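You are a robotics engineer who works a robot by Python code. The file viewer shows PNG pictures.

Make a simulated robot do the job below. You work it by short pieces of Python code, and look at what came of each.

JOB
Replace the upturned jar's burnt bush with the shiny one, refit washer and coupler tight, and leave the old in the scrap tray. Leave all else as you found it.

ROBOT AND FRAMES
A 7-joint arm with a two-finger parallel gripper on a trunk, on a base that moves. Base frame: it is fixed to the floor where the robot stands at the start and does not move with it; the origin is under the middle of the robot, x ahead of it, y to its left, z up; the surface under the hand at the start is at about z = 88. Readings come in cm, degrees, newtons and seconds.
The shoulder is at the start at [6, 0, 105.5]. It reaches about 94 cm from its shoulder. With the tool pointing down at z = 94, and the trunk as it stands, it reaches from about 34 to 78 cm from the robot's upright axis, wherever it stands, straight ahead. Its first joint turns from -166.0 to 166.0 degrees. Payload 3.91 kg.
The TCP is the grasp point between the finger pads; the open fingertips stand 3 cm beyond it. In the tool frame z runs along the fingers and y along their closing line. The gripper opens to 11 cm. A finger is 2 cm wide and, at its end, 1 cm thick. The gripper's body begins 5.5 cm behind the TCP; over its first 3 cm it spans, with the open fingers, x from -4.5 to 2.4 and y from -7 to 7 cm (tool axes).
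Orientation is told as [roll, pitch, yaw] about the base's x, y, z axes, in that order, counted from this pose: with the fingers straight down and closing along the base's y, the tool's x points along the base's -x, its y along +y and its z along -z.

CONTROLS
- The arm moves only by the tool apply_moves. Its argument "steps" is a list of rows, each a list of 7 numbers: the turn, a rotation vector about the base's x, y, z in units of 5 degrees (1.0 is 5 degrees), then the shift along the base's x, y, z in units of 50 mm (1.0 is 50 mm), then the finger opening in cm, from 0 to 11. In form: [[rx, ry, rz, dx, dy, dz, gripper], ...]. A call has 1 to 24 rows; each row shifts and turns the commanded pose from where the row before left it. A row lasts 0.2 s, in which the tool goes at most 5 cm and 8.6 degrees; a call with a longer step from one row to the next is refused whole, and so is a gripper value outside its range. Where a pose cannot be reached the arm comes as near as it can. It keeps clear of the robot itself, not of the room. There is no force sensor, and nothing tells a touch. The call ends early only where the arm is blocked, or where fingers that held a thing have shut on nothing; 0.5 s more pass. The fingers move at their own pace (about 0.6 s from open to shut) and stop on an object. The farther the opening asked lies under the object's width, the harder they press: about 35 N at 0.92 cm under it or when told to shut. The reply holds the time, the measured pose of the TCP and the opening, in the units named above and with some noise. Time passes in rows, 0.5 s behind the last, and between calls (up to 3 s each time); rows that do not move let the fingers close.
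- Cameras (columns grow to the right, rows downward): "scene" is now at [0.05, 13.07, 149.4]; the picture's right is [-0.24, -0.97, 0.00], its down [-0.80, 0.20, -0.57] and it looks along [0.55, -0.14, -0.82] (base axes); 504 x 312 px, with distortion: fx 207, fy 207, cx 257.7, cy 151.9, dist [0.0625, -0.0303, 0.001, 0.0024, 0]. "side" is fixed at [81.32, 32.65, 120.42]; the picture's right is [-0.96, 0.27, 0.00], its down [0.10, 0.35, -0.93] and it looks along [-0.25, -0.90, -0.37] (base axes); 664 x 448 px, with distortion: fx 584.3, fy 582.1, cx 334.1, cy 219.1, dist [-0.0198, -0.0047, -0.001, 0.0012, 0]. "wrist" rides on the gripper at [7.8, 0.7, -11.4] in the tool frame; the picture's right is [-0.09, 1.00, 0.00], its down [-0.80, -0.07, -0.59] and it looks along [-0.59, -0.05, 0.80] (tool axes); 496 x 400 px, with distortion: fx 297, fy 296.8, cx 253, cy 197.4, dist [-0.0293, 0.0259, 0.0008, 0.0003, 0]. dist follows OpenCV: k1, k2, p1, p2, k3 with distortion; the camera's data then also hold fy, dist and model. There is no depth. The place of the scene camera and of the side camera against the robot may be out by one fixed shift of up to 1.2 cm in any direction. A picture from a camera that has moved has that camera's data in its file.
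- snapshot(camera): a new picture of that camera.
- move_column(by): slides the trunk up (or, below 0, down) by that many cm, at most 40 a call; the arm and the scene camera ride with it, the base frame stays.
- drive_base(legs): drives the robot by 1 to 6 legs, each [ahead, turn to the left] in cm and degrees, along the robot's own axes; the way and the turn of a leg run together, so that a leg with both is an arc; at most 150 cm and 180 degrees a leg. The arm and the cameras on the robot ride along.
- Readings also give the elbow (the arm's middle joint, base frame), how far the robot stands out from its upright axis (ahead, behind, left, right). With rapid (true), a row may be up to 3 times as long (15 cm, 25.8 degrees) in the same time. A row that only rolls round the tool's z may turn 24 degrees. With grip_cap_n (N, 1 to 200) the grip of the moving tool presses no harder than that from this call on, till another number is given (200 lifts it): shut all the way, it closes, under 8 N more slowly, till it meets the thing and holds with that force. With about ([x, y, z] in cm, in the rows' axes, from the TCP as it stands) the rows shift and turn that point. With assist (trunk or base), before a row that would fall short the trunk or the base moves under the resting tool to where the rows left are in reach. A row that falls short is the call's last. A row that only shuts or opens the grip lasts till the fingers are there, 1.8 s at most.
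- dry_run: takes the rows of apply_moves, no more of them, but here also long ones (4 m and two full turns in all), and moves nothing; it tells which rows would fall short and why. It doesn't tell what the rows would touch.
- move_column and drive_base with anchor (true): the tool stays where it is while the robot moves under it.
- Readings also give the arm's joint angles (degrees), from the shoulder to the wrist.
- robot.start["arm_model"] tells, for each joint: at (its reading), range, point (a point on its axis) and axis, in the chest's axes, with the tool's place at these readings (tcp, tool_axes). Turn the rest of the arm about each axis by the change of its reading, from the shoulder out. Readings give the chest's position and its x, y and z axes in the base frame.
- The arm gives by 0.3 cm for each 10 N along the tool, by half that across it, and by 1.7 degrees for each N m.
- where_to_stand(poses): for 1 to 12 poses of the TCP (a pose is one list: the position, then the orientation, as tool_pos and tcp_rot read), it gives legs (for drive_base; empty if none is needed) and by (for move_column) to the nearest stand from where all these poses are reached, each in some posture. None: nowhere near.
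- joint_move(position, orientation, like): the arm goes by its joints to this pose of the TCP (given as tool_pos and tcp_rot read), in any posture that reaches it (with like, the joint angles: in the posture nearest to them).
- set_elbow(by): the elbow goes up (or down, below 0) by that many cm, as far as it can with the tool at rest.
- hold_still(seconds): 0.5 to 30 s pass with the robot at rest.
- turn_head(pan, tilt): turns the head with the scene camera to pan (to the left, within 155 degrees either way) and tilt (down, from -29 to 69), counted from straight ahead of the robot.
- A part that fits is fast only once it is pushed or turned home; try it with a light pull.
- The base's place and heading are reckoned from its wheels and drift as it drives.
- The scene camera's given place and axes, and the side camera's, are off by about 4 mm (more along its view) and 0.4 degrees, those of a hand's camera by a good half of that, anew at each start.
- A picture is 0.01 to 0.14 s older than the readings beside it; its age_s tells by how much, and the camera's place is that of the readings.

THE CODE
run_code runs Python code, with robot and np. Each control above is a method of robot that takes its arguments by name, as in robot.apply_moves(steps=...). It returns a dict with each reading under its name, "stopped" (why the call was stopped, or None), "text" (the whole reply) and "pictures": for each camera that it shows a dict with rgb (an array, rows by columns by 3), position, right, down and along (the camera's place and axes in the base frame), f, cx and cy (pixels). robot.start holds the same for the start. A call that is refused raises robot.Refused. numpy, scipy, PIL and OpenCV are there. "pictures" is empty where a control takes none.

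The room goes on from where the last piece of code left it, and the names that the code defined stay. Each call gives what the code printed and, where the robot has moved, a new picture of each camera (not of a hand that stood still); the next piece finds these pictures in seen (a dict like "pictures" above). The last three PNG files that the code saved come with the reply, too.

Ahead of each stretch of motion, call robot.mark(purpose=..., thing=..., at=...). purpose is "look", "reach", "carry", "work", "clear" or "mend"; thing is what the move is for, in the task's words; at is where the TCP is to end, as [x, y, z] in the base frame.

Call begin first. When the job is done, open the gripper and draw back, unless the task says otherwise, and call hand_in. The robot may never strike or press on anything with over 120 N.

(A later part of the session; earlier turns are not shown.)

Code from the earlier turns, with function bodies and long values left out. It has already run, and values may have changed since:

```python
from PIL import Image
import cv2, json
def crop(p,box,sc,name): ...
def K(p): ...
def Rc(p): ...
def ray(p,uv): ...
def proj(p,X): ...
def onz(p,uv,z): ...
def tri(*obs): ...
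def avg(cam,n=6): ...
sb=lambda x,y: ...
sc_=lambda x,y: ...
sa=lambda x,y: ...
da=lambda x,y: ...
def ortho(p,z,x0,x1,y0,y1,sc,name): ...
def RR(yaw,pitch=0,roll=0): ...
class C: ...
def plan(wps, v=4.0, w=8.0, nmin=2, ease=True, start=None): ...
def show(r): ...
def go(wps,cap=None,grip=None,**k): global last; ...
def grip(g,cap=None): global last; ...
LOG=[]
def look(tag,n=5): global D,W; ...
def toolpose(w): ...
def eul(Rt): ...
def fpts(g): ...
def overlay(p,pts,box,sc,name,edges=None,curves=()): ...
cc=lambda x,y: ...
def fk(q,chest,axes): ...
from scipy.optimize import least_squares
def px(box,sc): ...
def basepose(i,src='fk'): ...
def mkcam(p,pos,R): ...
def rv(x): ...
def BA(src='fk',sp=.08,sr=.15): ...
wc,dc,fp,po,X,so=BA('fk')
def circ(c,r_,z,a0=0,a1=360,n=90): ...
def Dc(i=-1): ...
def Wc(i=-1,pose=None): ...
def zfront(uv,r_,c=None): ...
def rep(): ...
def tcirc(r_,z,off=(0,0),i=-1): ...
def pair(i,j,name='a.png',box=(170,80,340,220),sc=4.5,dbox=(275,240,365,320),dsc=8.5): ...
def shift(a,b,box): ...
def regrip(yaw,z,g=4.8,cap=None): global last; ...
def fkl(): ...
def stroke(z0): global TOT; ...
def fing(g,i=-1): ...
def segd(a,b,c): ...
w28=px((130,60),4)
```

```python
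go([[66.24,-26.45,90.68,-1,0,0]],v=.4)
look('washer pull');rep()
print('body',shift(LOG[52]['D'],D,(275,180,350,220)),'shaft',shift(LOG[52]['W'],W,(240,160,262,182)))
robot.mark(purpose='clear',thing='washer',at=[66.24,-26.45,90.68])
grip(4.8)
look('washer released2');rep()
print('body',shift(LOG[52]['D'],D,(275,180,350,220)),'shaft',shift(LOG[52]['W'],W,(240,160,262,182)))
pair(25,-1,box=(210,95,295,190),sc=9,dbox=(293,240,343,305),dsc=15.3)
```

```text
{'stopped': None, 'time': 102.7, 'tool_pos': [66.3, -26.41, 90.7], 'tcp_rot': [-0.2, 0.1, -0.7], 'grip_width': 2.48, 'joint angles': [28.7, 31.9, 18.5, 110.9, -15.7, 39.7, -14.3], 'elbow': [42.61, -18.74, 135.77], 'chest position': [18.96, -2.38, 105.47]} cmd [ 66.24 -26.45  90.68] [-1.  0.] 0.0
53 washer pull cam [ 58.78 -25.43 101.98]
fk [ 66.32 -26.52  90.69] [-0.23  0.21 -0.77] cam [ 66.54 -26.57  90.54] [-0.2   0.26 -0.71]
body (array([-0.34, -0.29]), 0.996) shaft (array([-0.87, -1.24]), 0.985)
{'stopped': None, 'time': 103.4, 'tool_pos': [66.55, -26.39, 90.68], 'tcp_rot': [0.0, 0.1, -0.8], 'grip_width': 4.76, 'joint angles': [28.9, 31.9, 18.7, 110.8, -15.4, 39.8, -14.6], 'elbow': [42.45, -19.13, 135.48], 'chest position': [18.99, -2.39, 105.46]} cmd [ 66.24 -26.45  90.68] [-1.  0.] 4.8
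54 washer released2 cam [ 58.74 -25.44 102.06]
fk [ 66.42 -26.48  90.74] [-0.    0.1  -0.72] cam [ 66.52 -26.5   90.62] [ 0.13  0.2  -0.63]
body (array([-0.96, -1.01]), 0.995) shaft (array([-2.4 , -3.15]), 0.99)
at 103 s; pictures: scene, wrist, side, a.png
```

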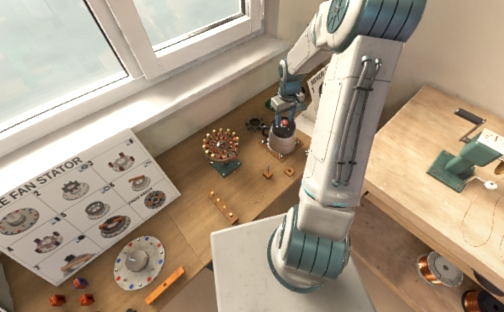

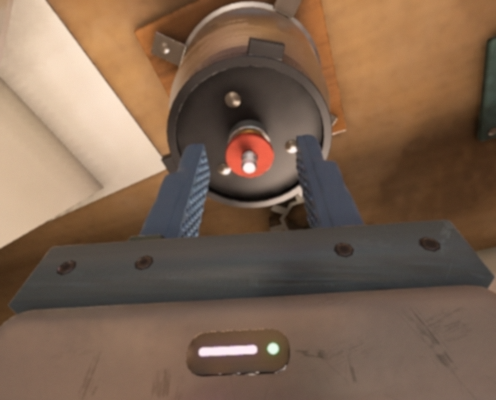

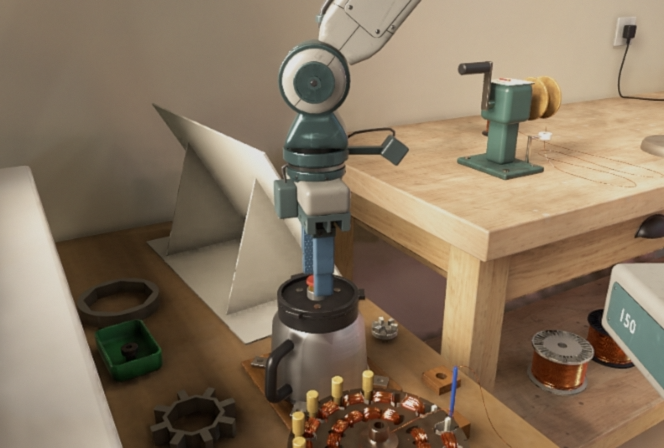

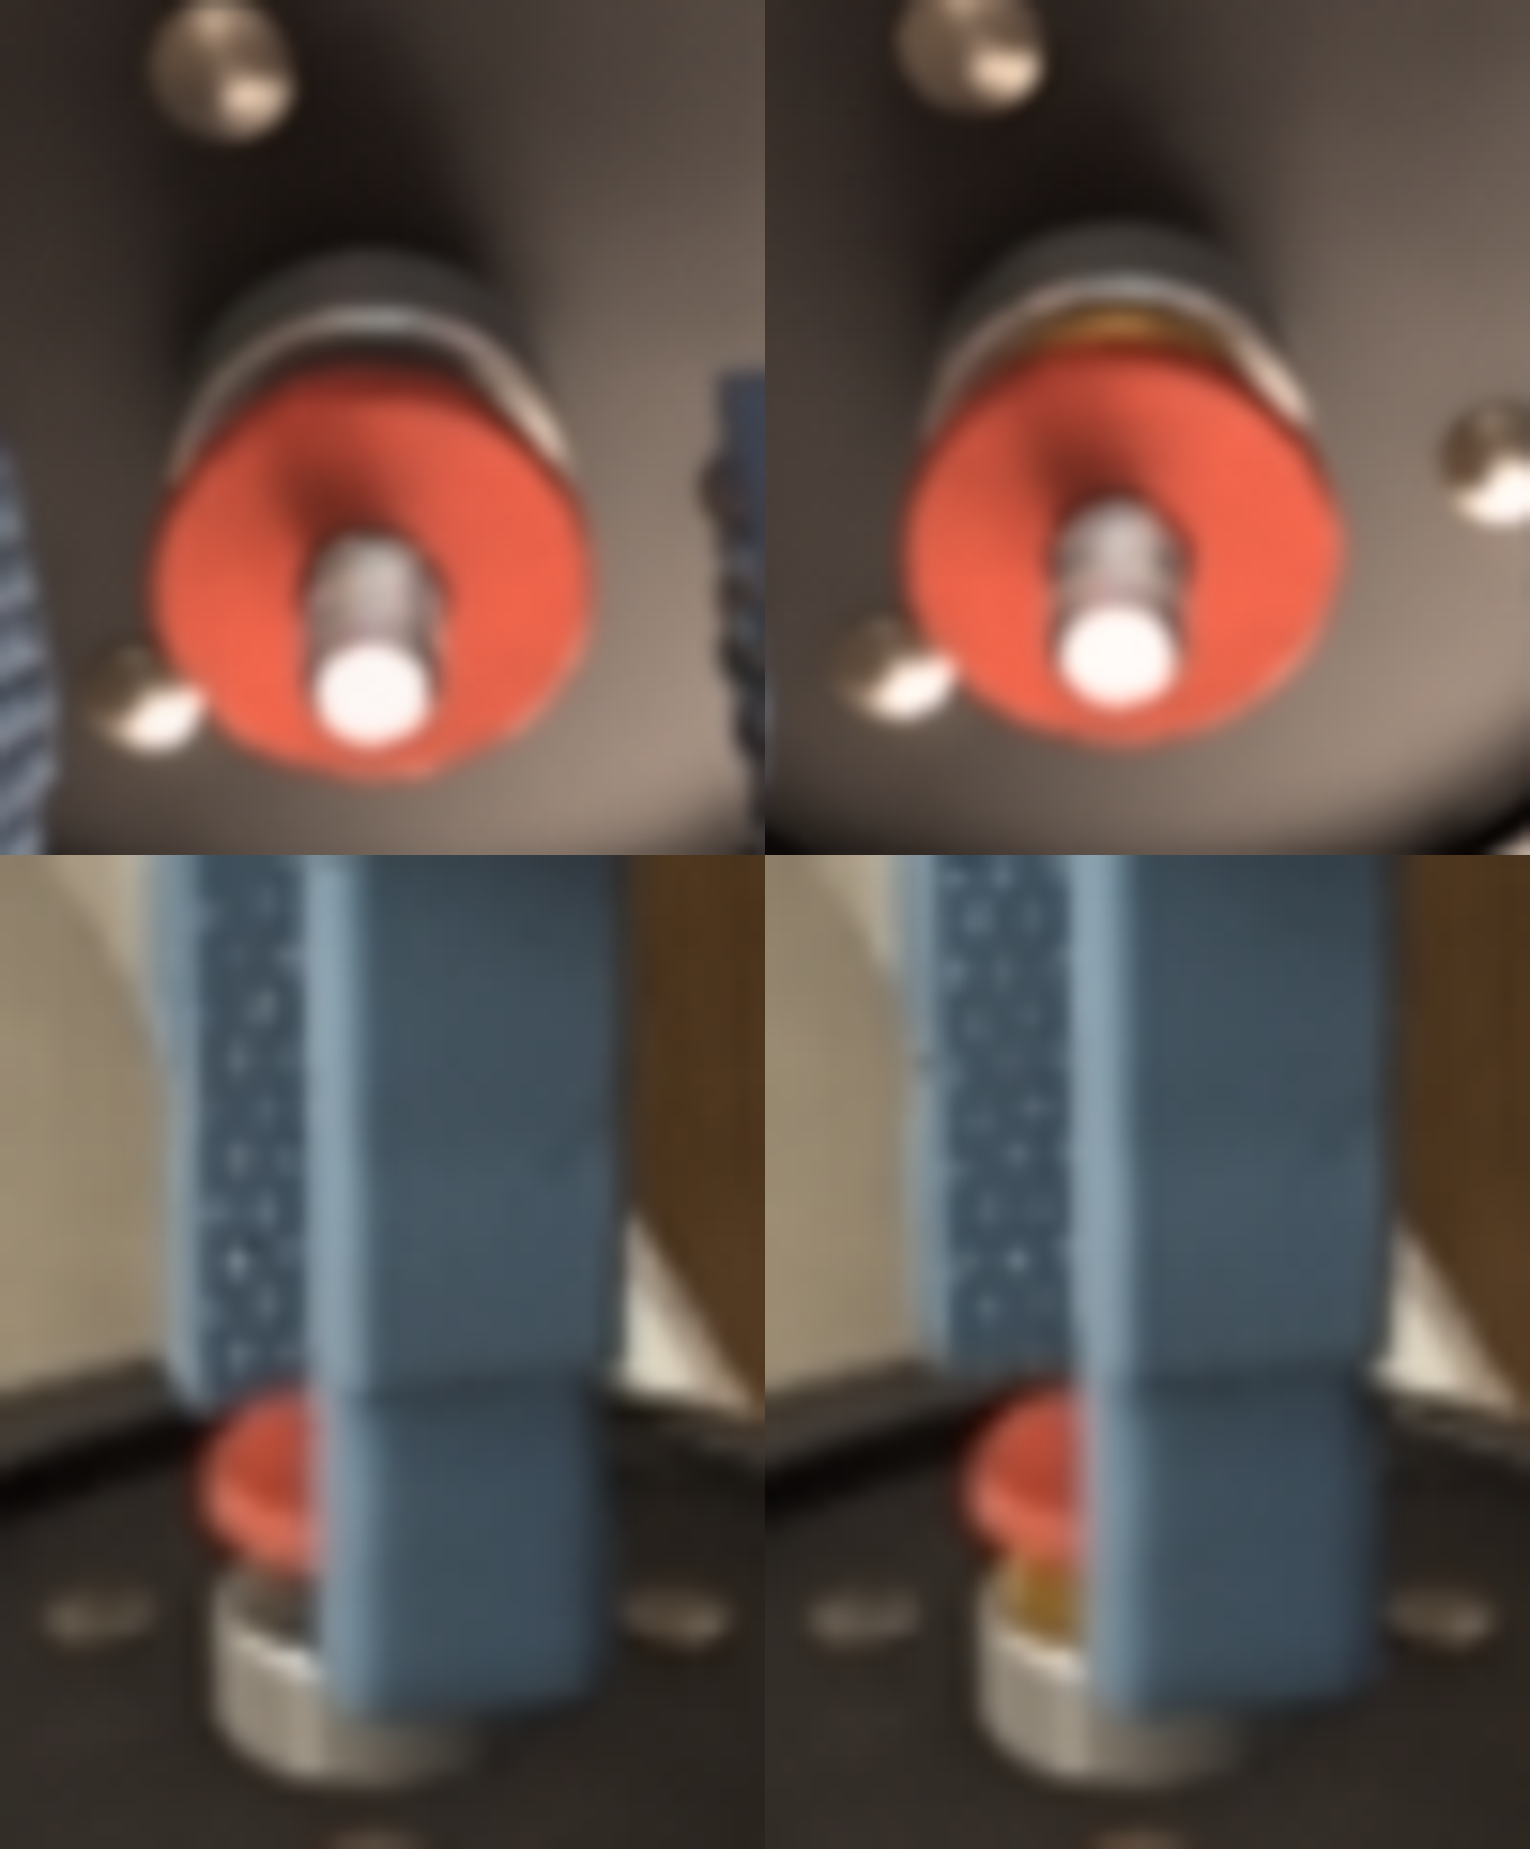

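```python
def wfit(i):
    w=LOG[i]['W'];im=cv2.resize(w['rgb'],None,fx=6,fy=6,interpolation=cv2.INTER_CUBIC).astype(float)
    m=((im[...,0]-im[...,1])/(im[...,0]+im[...,1]+1)>.3).astype(np.uint8);m[:125*6]=0;m[190*6:]=0;m[:,:220*6]=0;m[:,285*6:]=0
    cn=max(cv2.findContours(m,0,1)[0],key=len)[:,0];cn=(cn+.5)/6-.5;cn=cn[cn[:,1]>150]
    Pw=np.array([onz(wc,q,2.6) for q in cn])[:,:2]
    x=least_squares(lambda x:np.linalg.norm(Pw-x[:2],axis=1)-1.3,[0,0],loss='soft_l1',f_scale=.03).x
    m=(im.min(2)>215);m[:155*6]=0;m[190*6:]=0;m[:,:235*6]=0;m[:,268*6:]=0;ys,xs=np.nonzero(m);sft=onz(wc,((xs.mean()+.5)/6-.5,(ys.mean()+.5)/6-.5),1.5)[:2]
    return x.round(3).tolist(),sft.round(3).tolist(),(x-sft).round(3).tolist()
for i in (25,26,52,53,54):print(i,wfit(i))
# coupler position from earlier close views
w24=px((170,80),4.5)
for z in (75.2,75.3,75.4): print(onz(Wc(24),w24(1134-765,387),z),onz(Wc(28),w28(75,566),z))
for i in (28,48,49):
    ortho(Wc(i),76.1,52,58,-36.5,-30.5,100,'o%d.png'%i)
Image.fromarray(np.hstack([ortho(Wc(i),76.1,52,58,-36.5,-30.5,80,None) for i in (24,28,38)])).save('a.png')
pair(52,53,name='b.png',box=(210,95,295,190),sc=9,dbox=(293,240,343,305),dsc=15.3)
```

```text
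25 ([-0.04, -0.052], [-0.108, -0.028], [0.068, -0.024])
26 ([-0.044, -0.029], [-0.113, -0.028], [0.069, -0.001])
52 ([0.024, -0.023], [-0.04, -0.012], [0.064, -0.01])
53 ([0.014, -0.027], [0.046, -0.049], [-0.032, 0.022])
54 ([0.222, -0.126], [0.149, -0.115], [0.072, -0.011])
[ 55.03 -33.29  75.2 ] [ 55.06 -33.29  75.2 ]
[ 54.98 -33.28  75.3 ] [ 54.99 -33.24  75.3 ]
[ 54.92 -33.28  75.4 ] [ 54.92 -33.19  75.4 ]
at 103 s; pictures: o49.png, a.png, b.png
```

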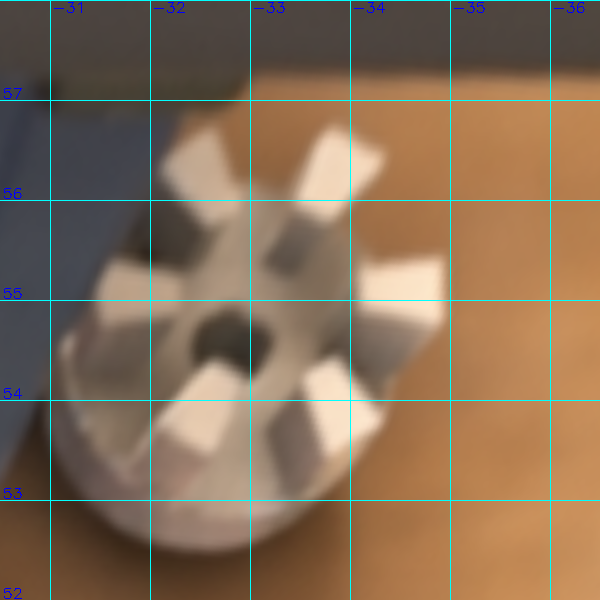

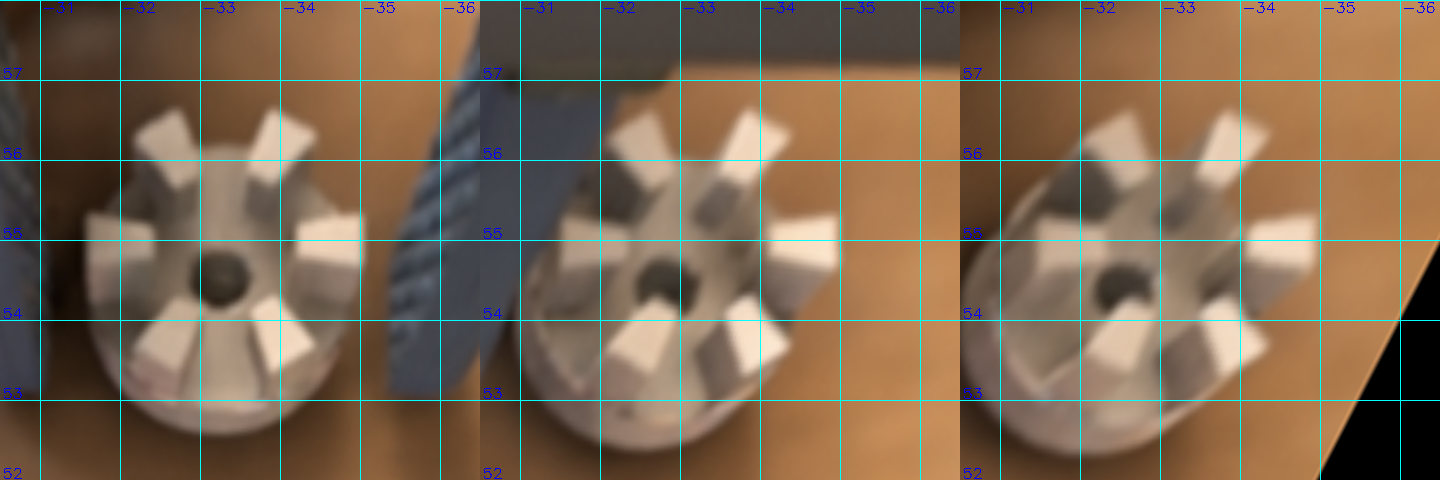

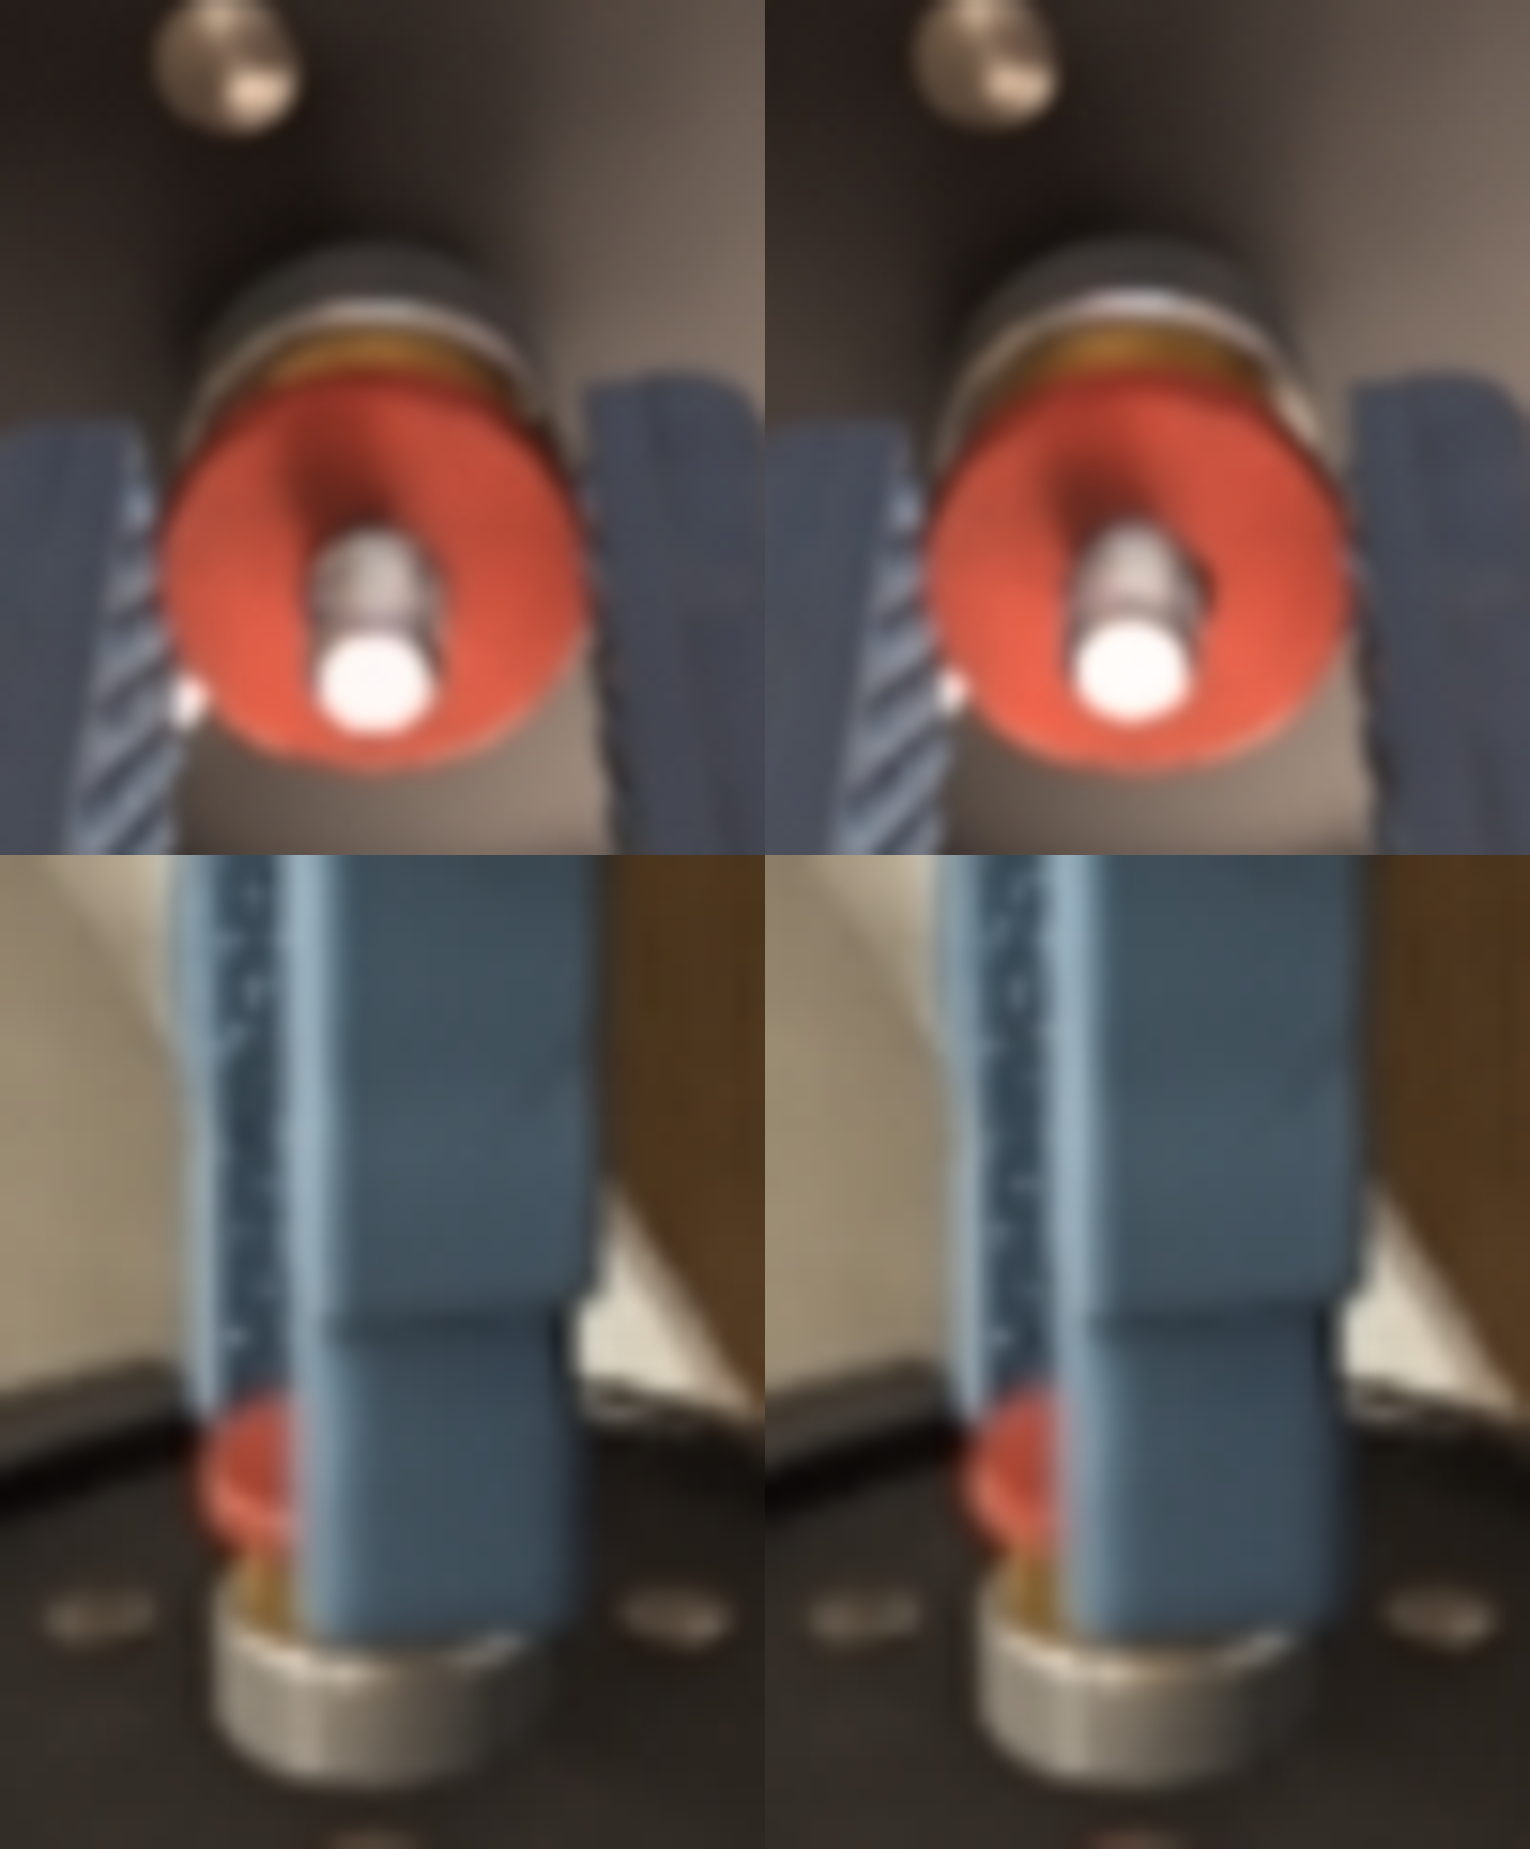

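```python
CG=np.array([54.8,-33.27])
robot.mark(purpose='reach',thing='coupler',at=[55,-33.27,77.4])
go([[66.0,-26.5,93,-1,0,4.8],[58.5,-30.5,92.8,-1,0,4.8],[55.0,-33.1,86.5,-1,0,4.8],[*CG,81,-1,0,4.8],[*CG,77.33,-1,0,4.8]],v=3.6)
look('at coupler2');rep()
print('body',shift(LOG[24]['D'],D,(372,260,415,295)),'coupler',shift(LOG[24]['W'],W,(218,130,287,202)),'vs first grip',shift(LOG[5]['W'],W,(222,135,283,200)))
pair(24,-1,dbox=(345,280,435,360))
a=overlay(Dc(24),None,(297,264,339,306),18,None);b=overlay(Dc(),None,(297,264,339,306),18,None);Image.fromarray(np.hstack([a,b])).save('b.png')
```

```text
{'stopped': None, 'time': 105.7, 'tool_pos': [54.94, -33.29, 77.24], 'tcp_rot': [0.1, 0.1, -0.8], 'grip_width': 4.76, 'joint angles': [37.4, 43.9, 8.6, 120.4, -20.6, 17.2, -25.2], 'elbow': [43.22, -26.45, 130.46], 'chest position': [19.0, -2.42, 105.47]} cmd [ 54.8  -33.27  77.33] [-1.  0.] 4.8
55 at coupler2 cam [ 47.21 -32.49  88.74]
fk [ 54.87 -33.49  77.34] [ 0.09  0.12 -0.65] cam [ 55.   -33.55  77.31] [ 0.12  0.14 -0.65]
body (array([ 0.9 , -0.67]), 0.997) coupler (array([1.44, 1.83]), 0.987) vs first grip (array([1.96, 4.86]), 0.576)
at 106 s; pictures: scene, wrist, side, a.png, b.png
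```

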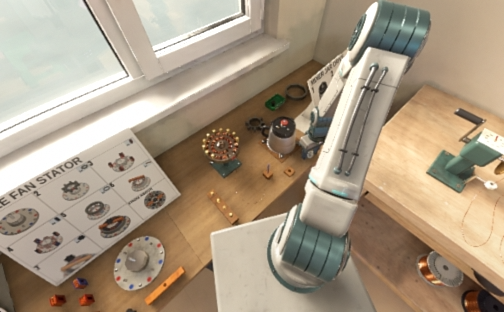

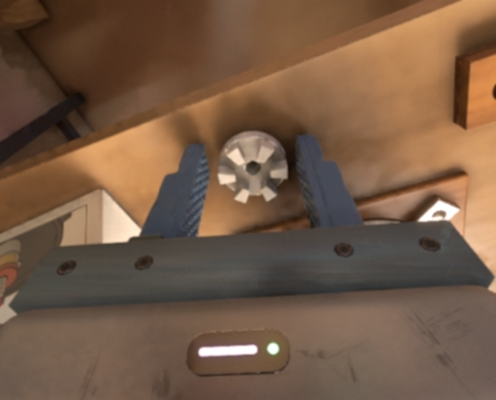

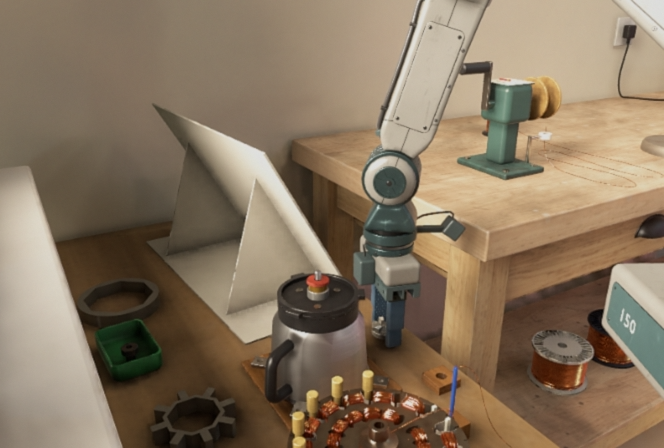

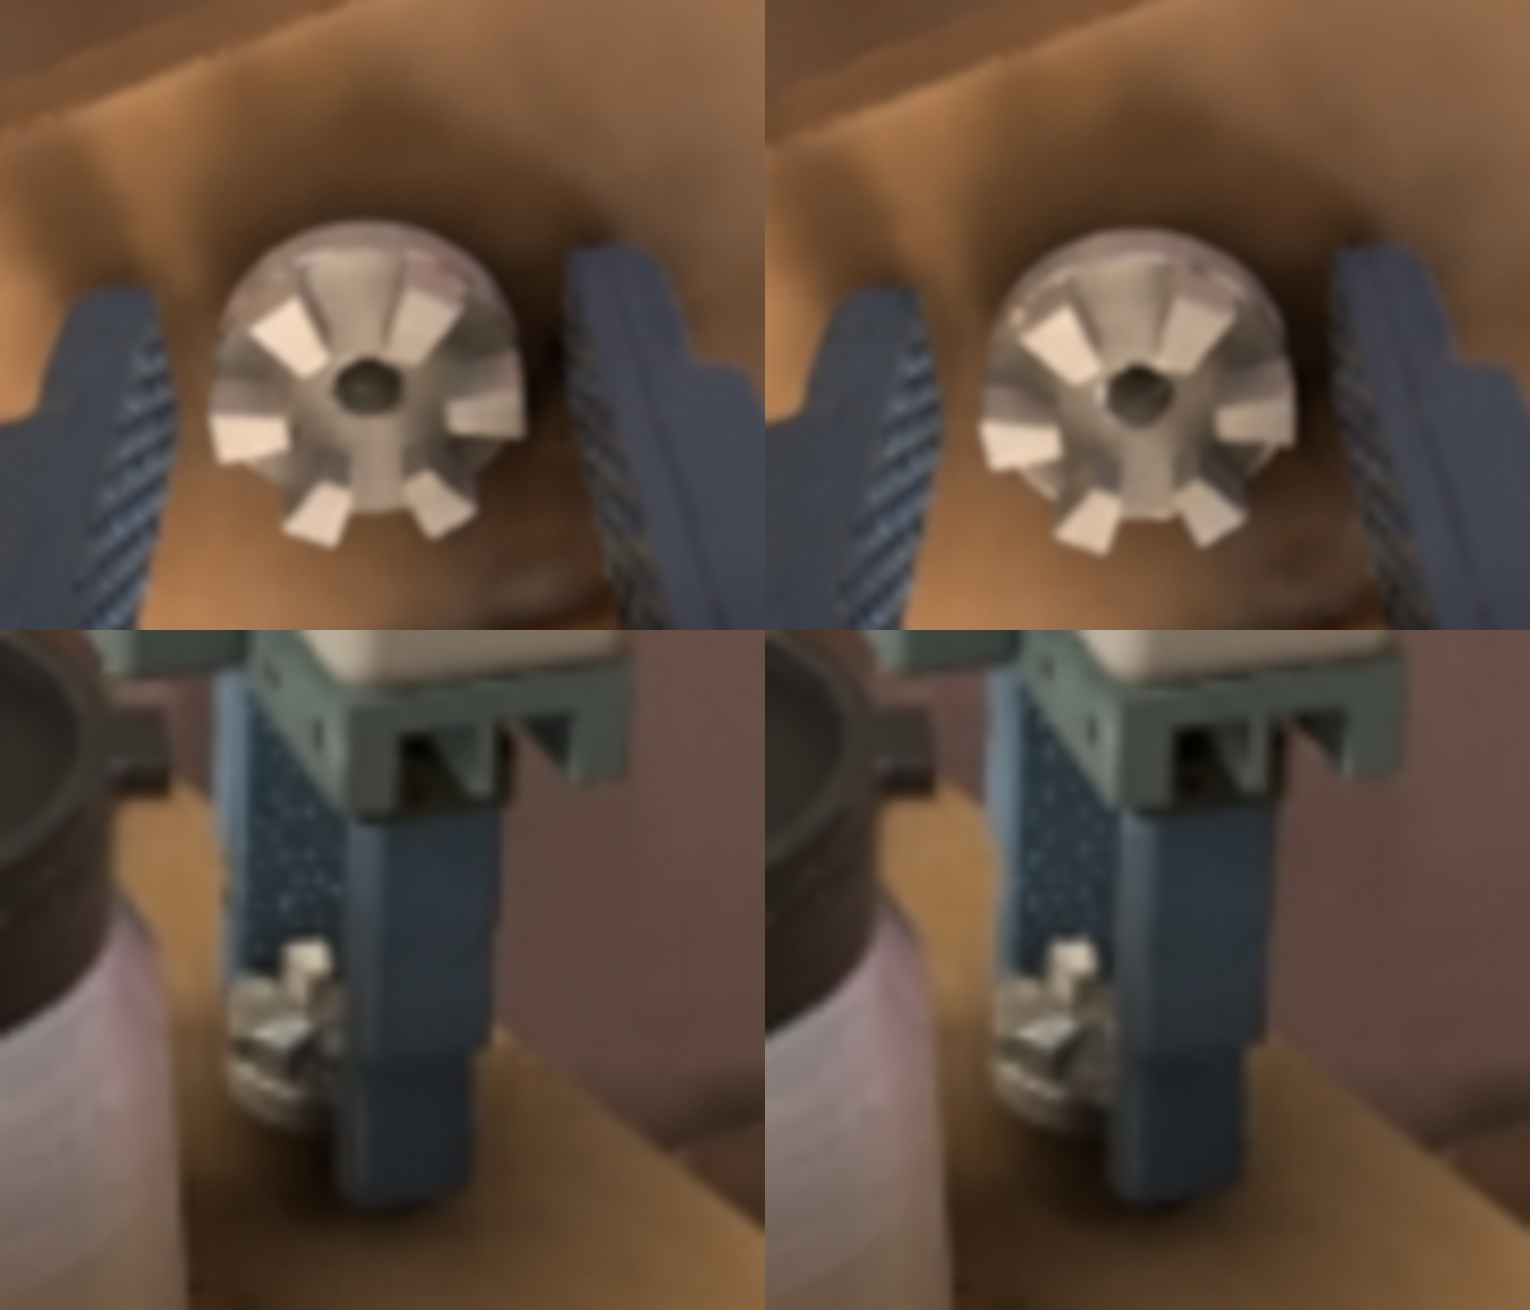

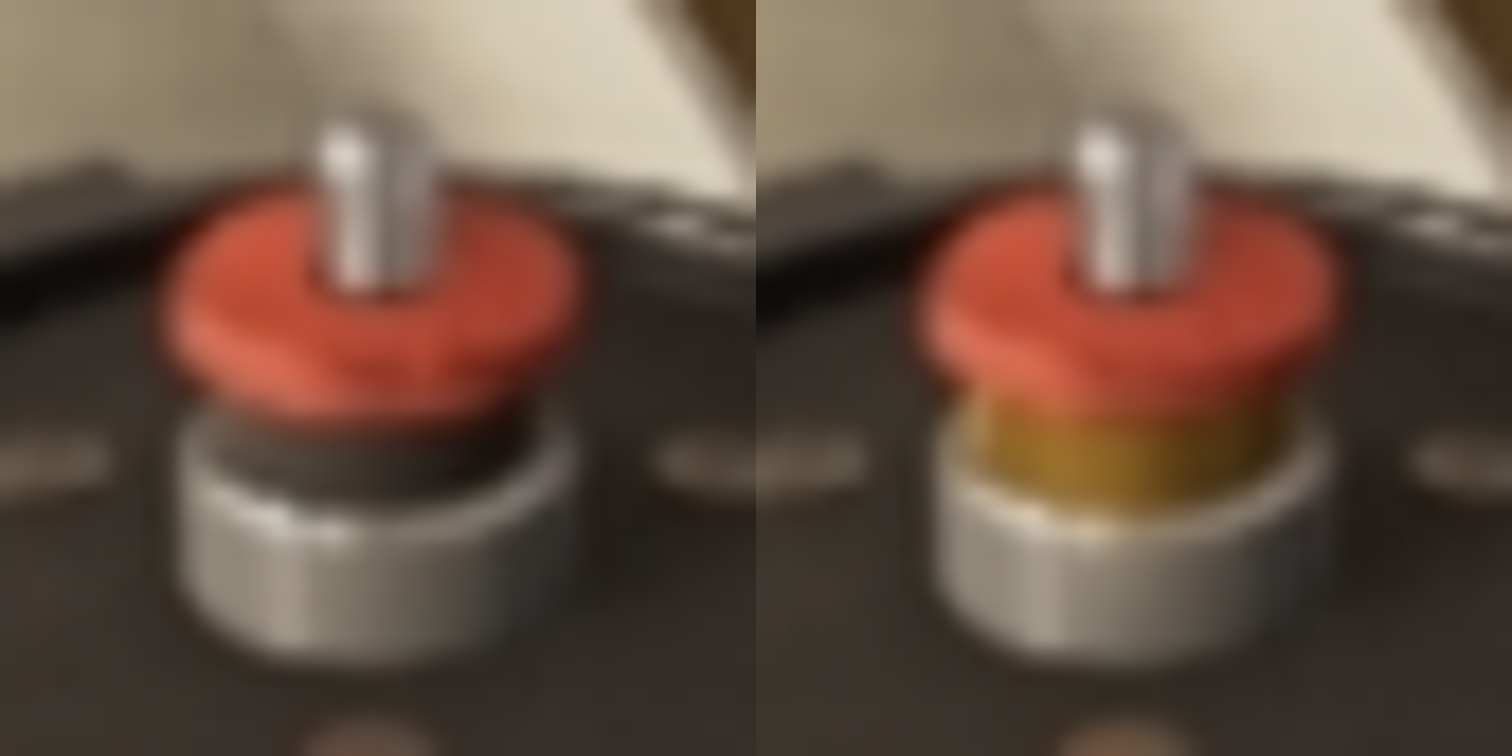

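```python
go([[55.03,-33.2,77.33,-1,0,4.8]],nmin=1)
grip(0,cap=200)
look('coupler gripped2');rep()
print('body',shift(LOG[24]['D'],D,(372,260,415,295)),'coupler',shift(LOG[24]['W'],W,(222,130,283,202)))
pair(5,-1,dbox=(345,280,435,360))
```

```text
{'stopped': None, 'time': 106.3, 'tool_pos': [55.25, -33.14, 77.2], 'tcp_rot': [0.0, 0.1, -0.8], 'grip_width': 4.76, 'joint angles': [36.9, 43.9, 8.6, 120.3, -20.4, 17.3, -24.8], 'elbow': [43.36, -25.76, 130.36], 'chest position': [18.99, -2.41, 105.46]} cmd [ 55.03 -33.2   77.33] [-1.  0.] 4.8
{'stopped': None, 'time': 107.1, 'tool_pos': [55.26, -33.14, 77.18], 'tcp_rot': [0.1, 0.1, -0.8], 'grip_width': 3.47, 'joint angles': [36.9, 43.9, 8.6, 120.3, -20.4, 17.3, -24.8], 'elbow': [43.36, -25.76, 130.36], 'chest position': [18.99, -2.41, 105.46]} cmd [ 55.03 -33.2   77.33] [-1.  0.] 0
56 coupler gripped2 cam [ 47.46 -32.34  88.73]
fk [ 55.16 -33.26  77.36] [ 0.1   0.11 -0.75] cam [ 55.25 -33.43  77.3 ] [ 0.09  0.13 -0.77]
body (array([-0.88,  0.56]), 0.99) coupler (array([-0.65, -2.72]), 0.965)
at 107 s; pictures: scene, wrist, side, a.png
```

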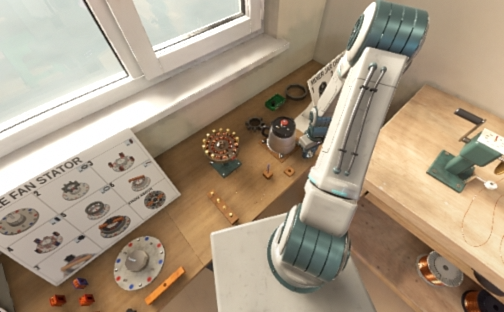

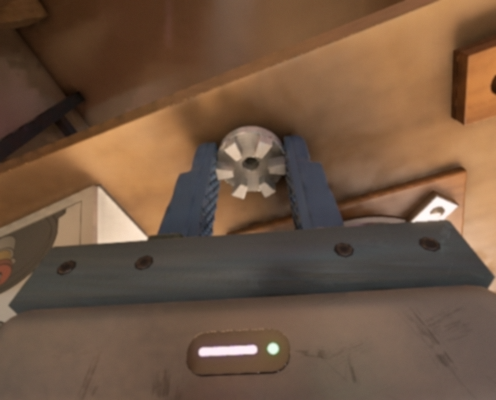

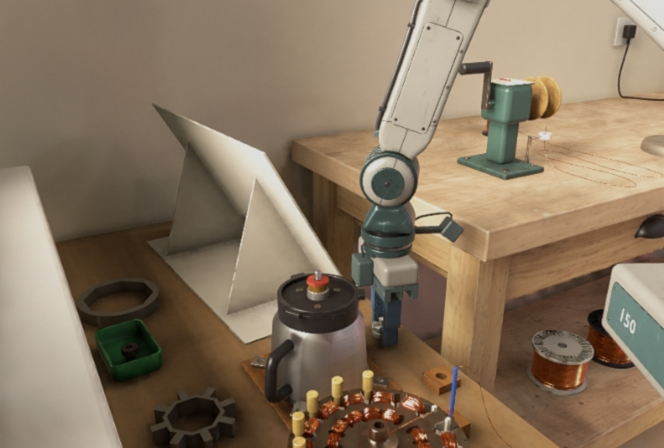

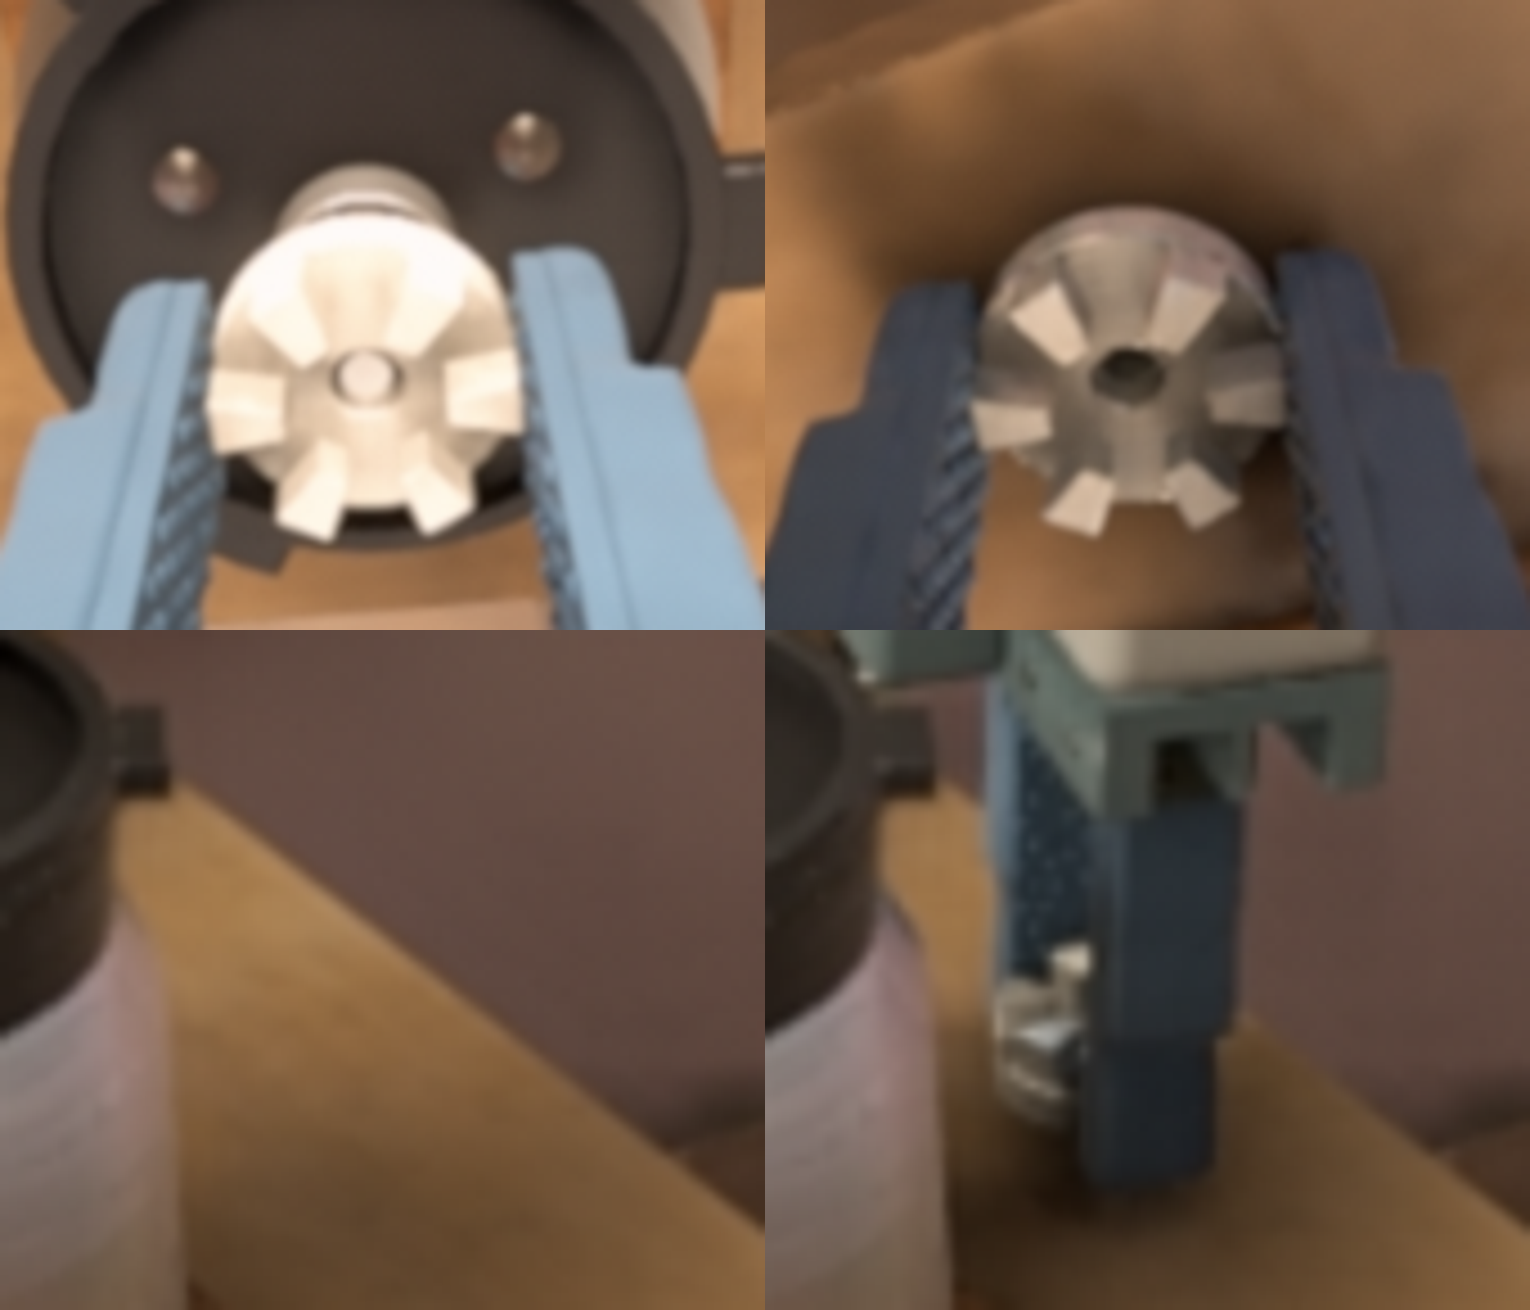

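```python
robot.mark(purpose='carry',thing='coupler',at=[66.33,-26.48,91.8])
wps=[[55.03,-33.2,80.5,-1,0,0],[55.2,-33,87,3,0,0],[58.3,-30.5,93.6,50,0,0],[63.5,-27.6,94.4,115,0,0],[66.0,-26.5,93.9,165,0,0],[66.18,-26.47,93.0,179,0,0]]
rows,Q=plan(wps,v=3.4,w=21);t=robot.dry_run(steps=rows)['text'];print(t);print(Q)
assert 'every row' in t
go(wps,v=3.4,w=21)
look('coupler above shaft');rep()
pair(18,-1,box=(205,95,300,205),sc=8.05,dbox=(293,235,343,305),dsc=15.3)
```

```text
every row is in reach
[[ 55.03 -33.2   77.33  -1.     0.     0.  ]
 [ 55.03 -33.2   79.03  -1.     0.     0.  ]
 [ 55.05 -33.18  82.42  -0.61   0.     0.  ]
 [ 55.14 -33.06  85.81   1.72   0.     0.  ]
 [ 55.62 -32.62  89.12   9.96   0.     0.  ]
 [ 56.87 -31.58  92.    29.17   0.     0.  ]
 [ 58.31 -30.49  93.6   50.13   0.     0.  ]
 [ 60.   -29.45  94.03  71.08   0.     0.  ]
 [ 61.8  -28.45  94.3   92.04   0.     0.  ]
 [ 63.37 -27.66  94.4  112.99   0.     0.  ]
 [ 64.67 -27.05  94.33 133.95   0.     0.  ]
 [ 65.72 -26.59  94.08 154.9    0.     0.  ]
 [ 66.09 -26.48  93.64 170.62   0.     0.  ]
 [ 66.18 -26.47  93.   179.     0.     0.  ]]
Traceback (most recent call last):
  File "code59", line 6, in <module>
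    go(wps,v=3.4,w=21)
    ~~^^^^^^^^^^^^^^^^
  File "code6", line 38, in go
    last=robot.apply_moves(steps=rows[i:i+24],**kw)
Refused: row 5 steps farther than a row can; nothing moved
at 107 s; pictures: scene, wrist, side
```

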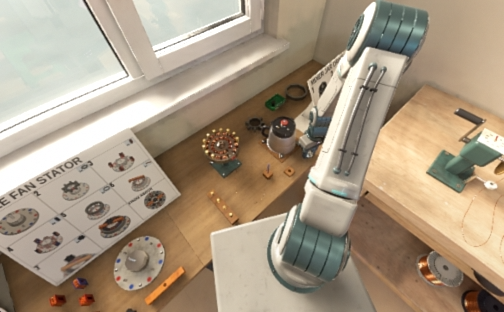

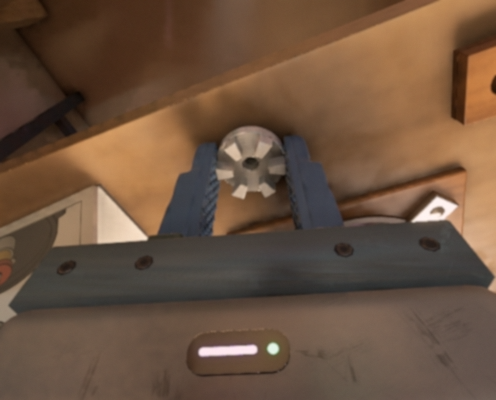

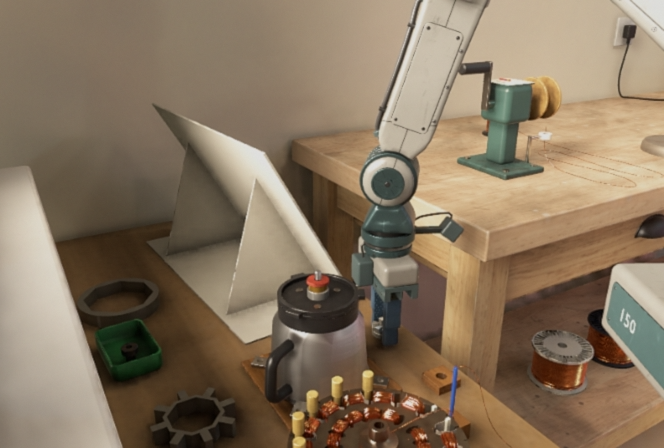

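```python
wps=[[55.03,-33.2,79.5,0,0,0],[55.2,-33,87,24,0,0],[58.3,-30.5,93.6,70,0,0],[63.5,-27.6,94.4,122,0,0],[66.0,-26.5,93.9,164,0,0],[66.18,-26.47,93.0,179,0,0]]
rows,Q=plan(wps,v=3.6,w=8.55);t=robot.dry_run(steps=rows[:24])['text'];print(t,len(rows))
assert 'every row' in t and len(rows)<=24
go(wps,v=3.6,w=8.55)
look('coupler above shaft');rep()
pair(18,-1,box=(205,95,300,205),sc=8.05,dbox=(293,235,343,305),dsc=15.3)
```

```text
every row is in reach 24
{'stopped': None, 'time': 112.3, 'tool_pos': [66.49, -26.35, 92.96], 'tcp_rot': [0.0, -0.2, 179.1], 'grip_width': 3.47, 'joint angles': [59.1, 45.6, 62.2, 110.1, -49.4, 56.6, -166.8], 'elbow': [36.02, -30.05, 130.59], 'chest position': [19.11, -2.43, 105.49]} cmd [ 66.18 -26.47  93.  ] [179.   0.] 0.0
57 coupler above shaft cam [ 74.24 -27.07 104.29]
fk [ 66.53 -26.54  93.  ] [  0.08  -0.19 179.09] cam [ 66.4  -25.95  92.9 ] [  0.02  -0.15 179.08]
at 112 s; pictures: scene, wrist, side, a.png
```

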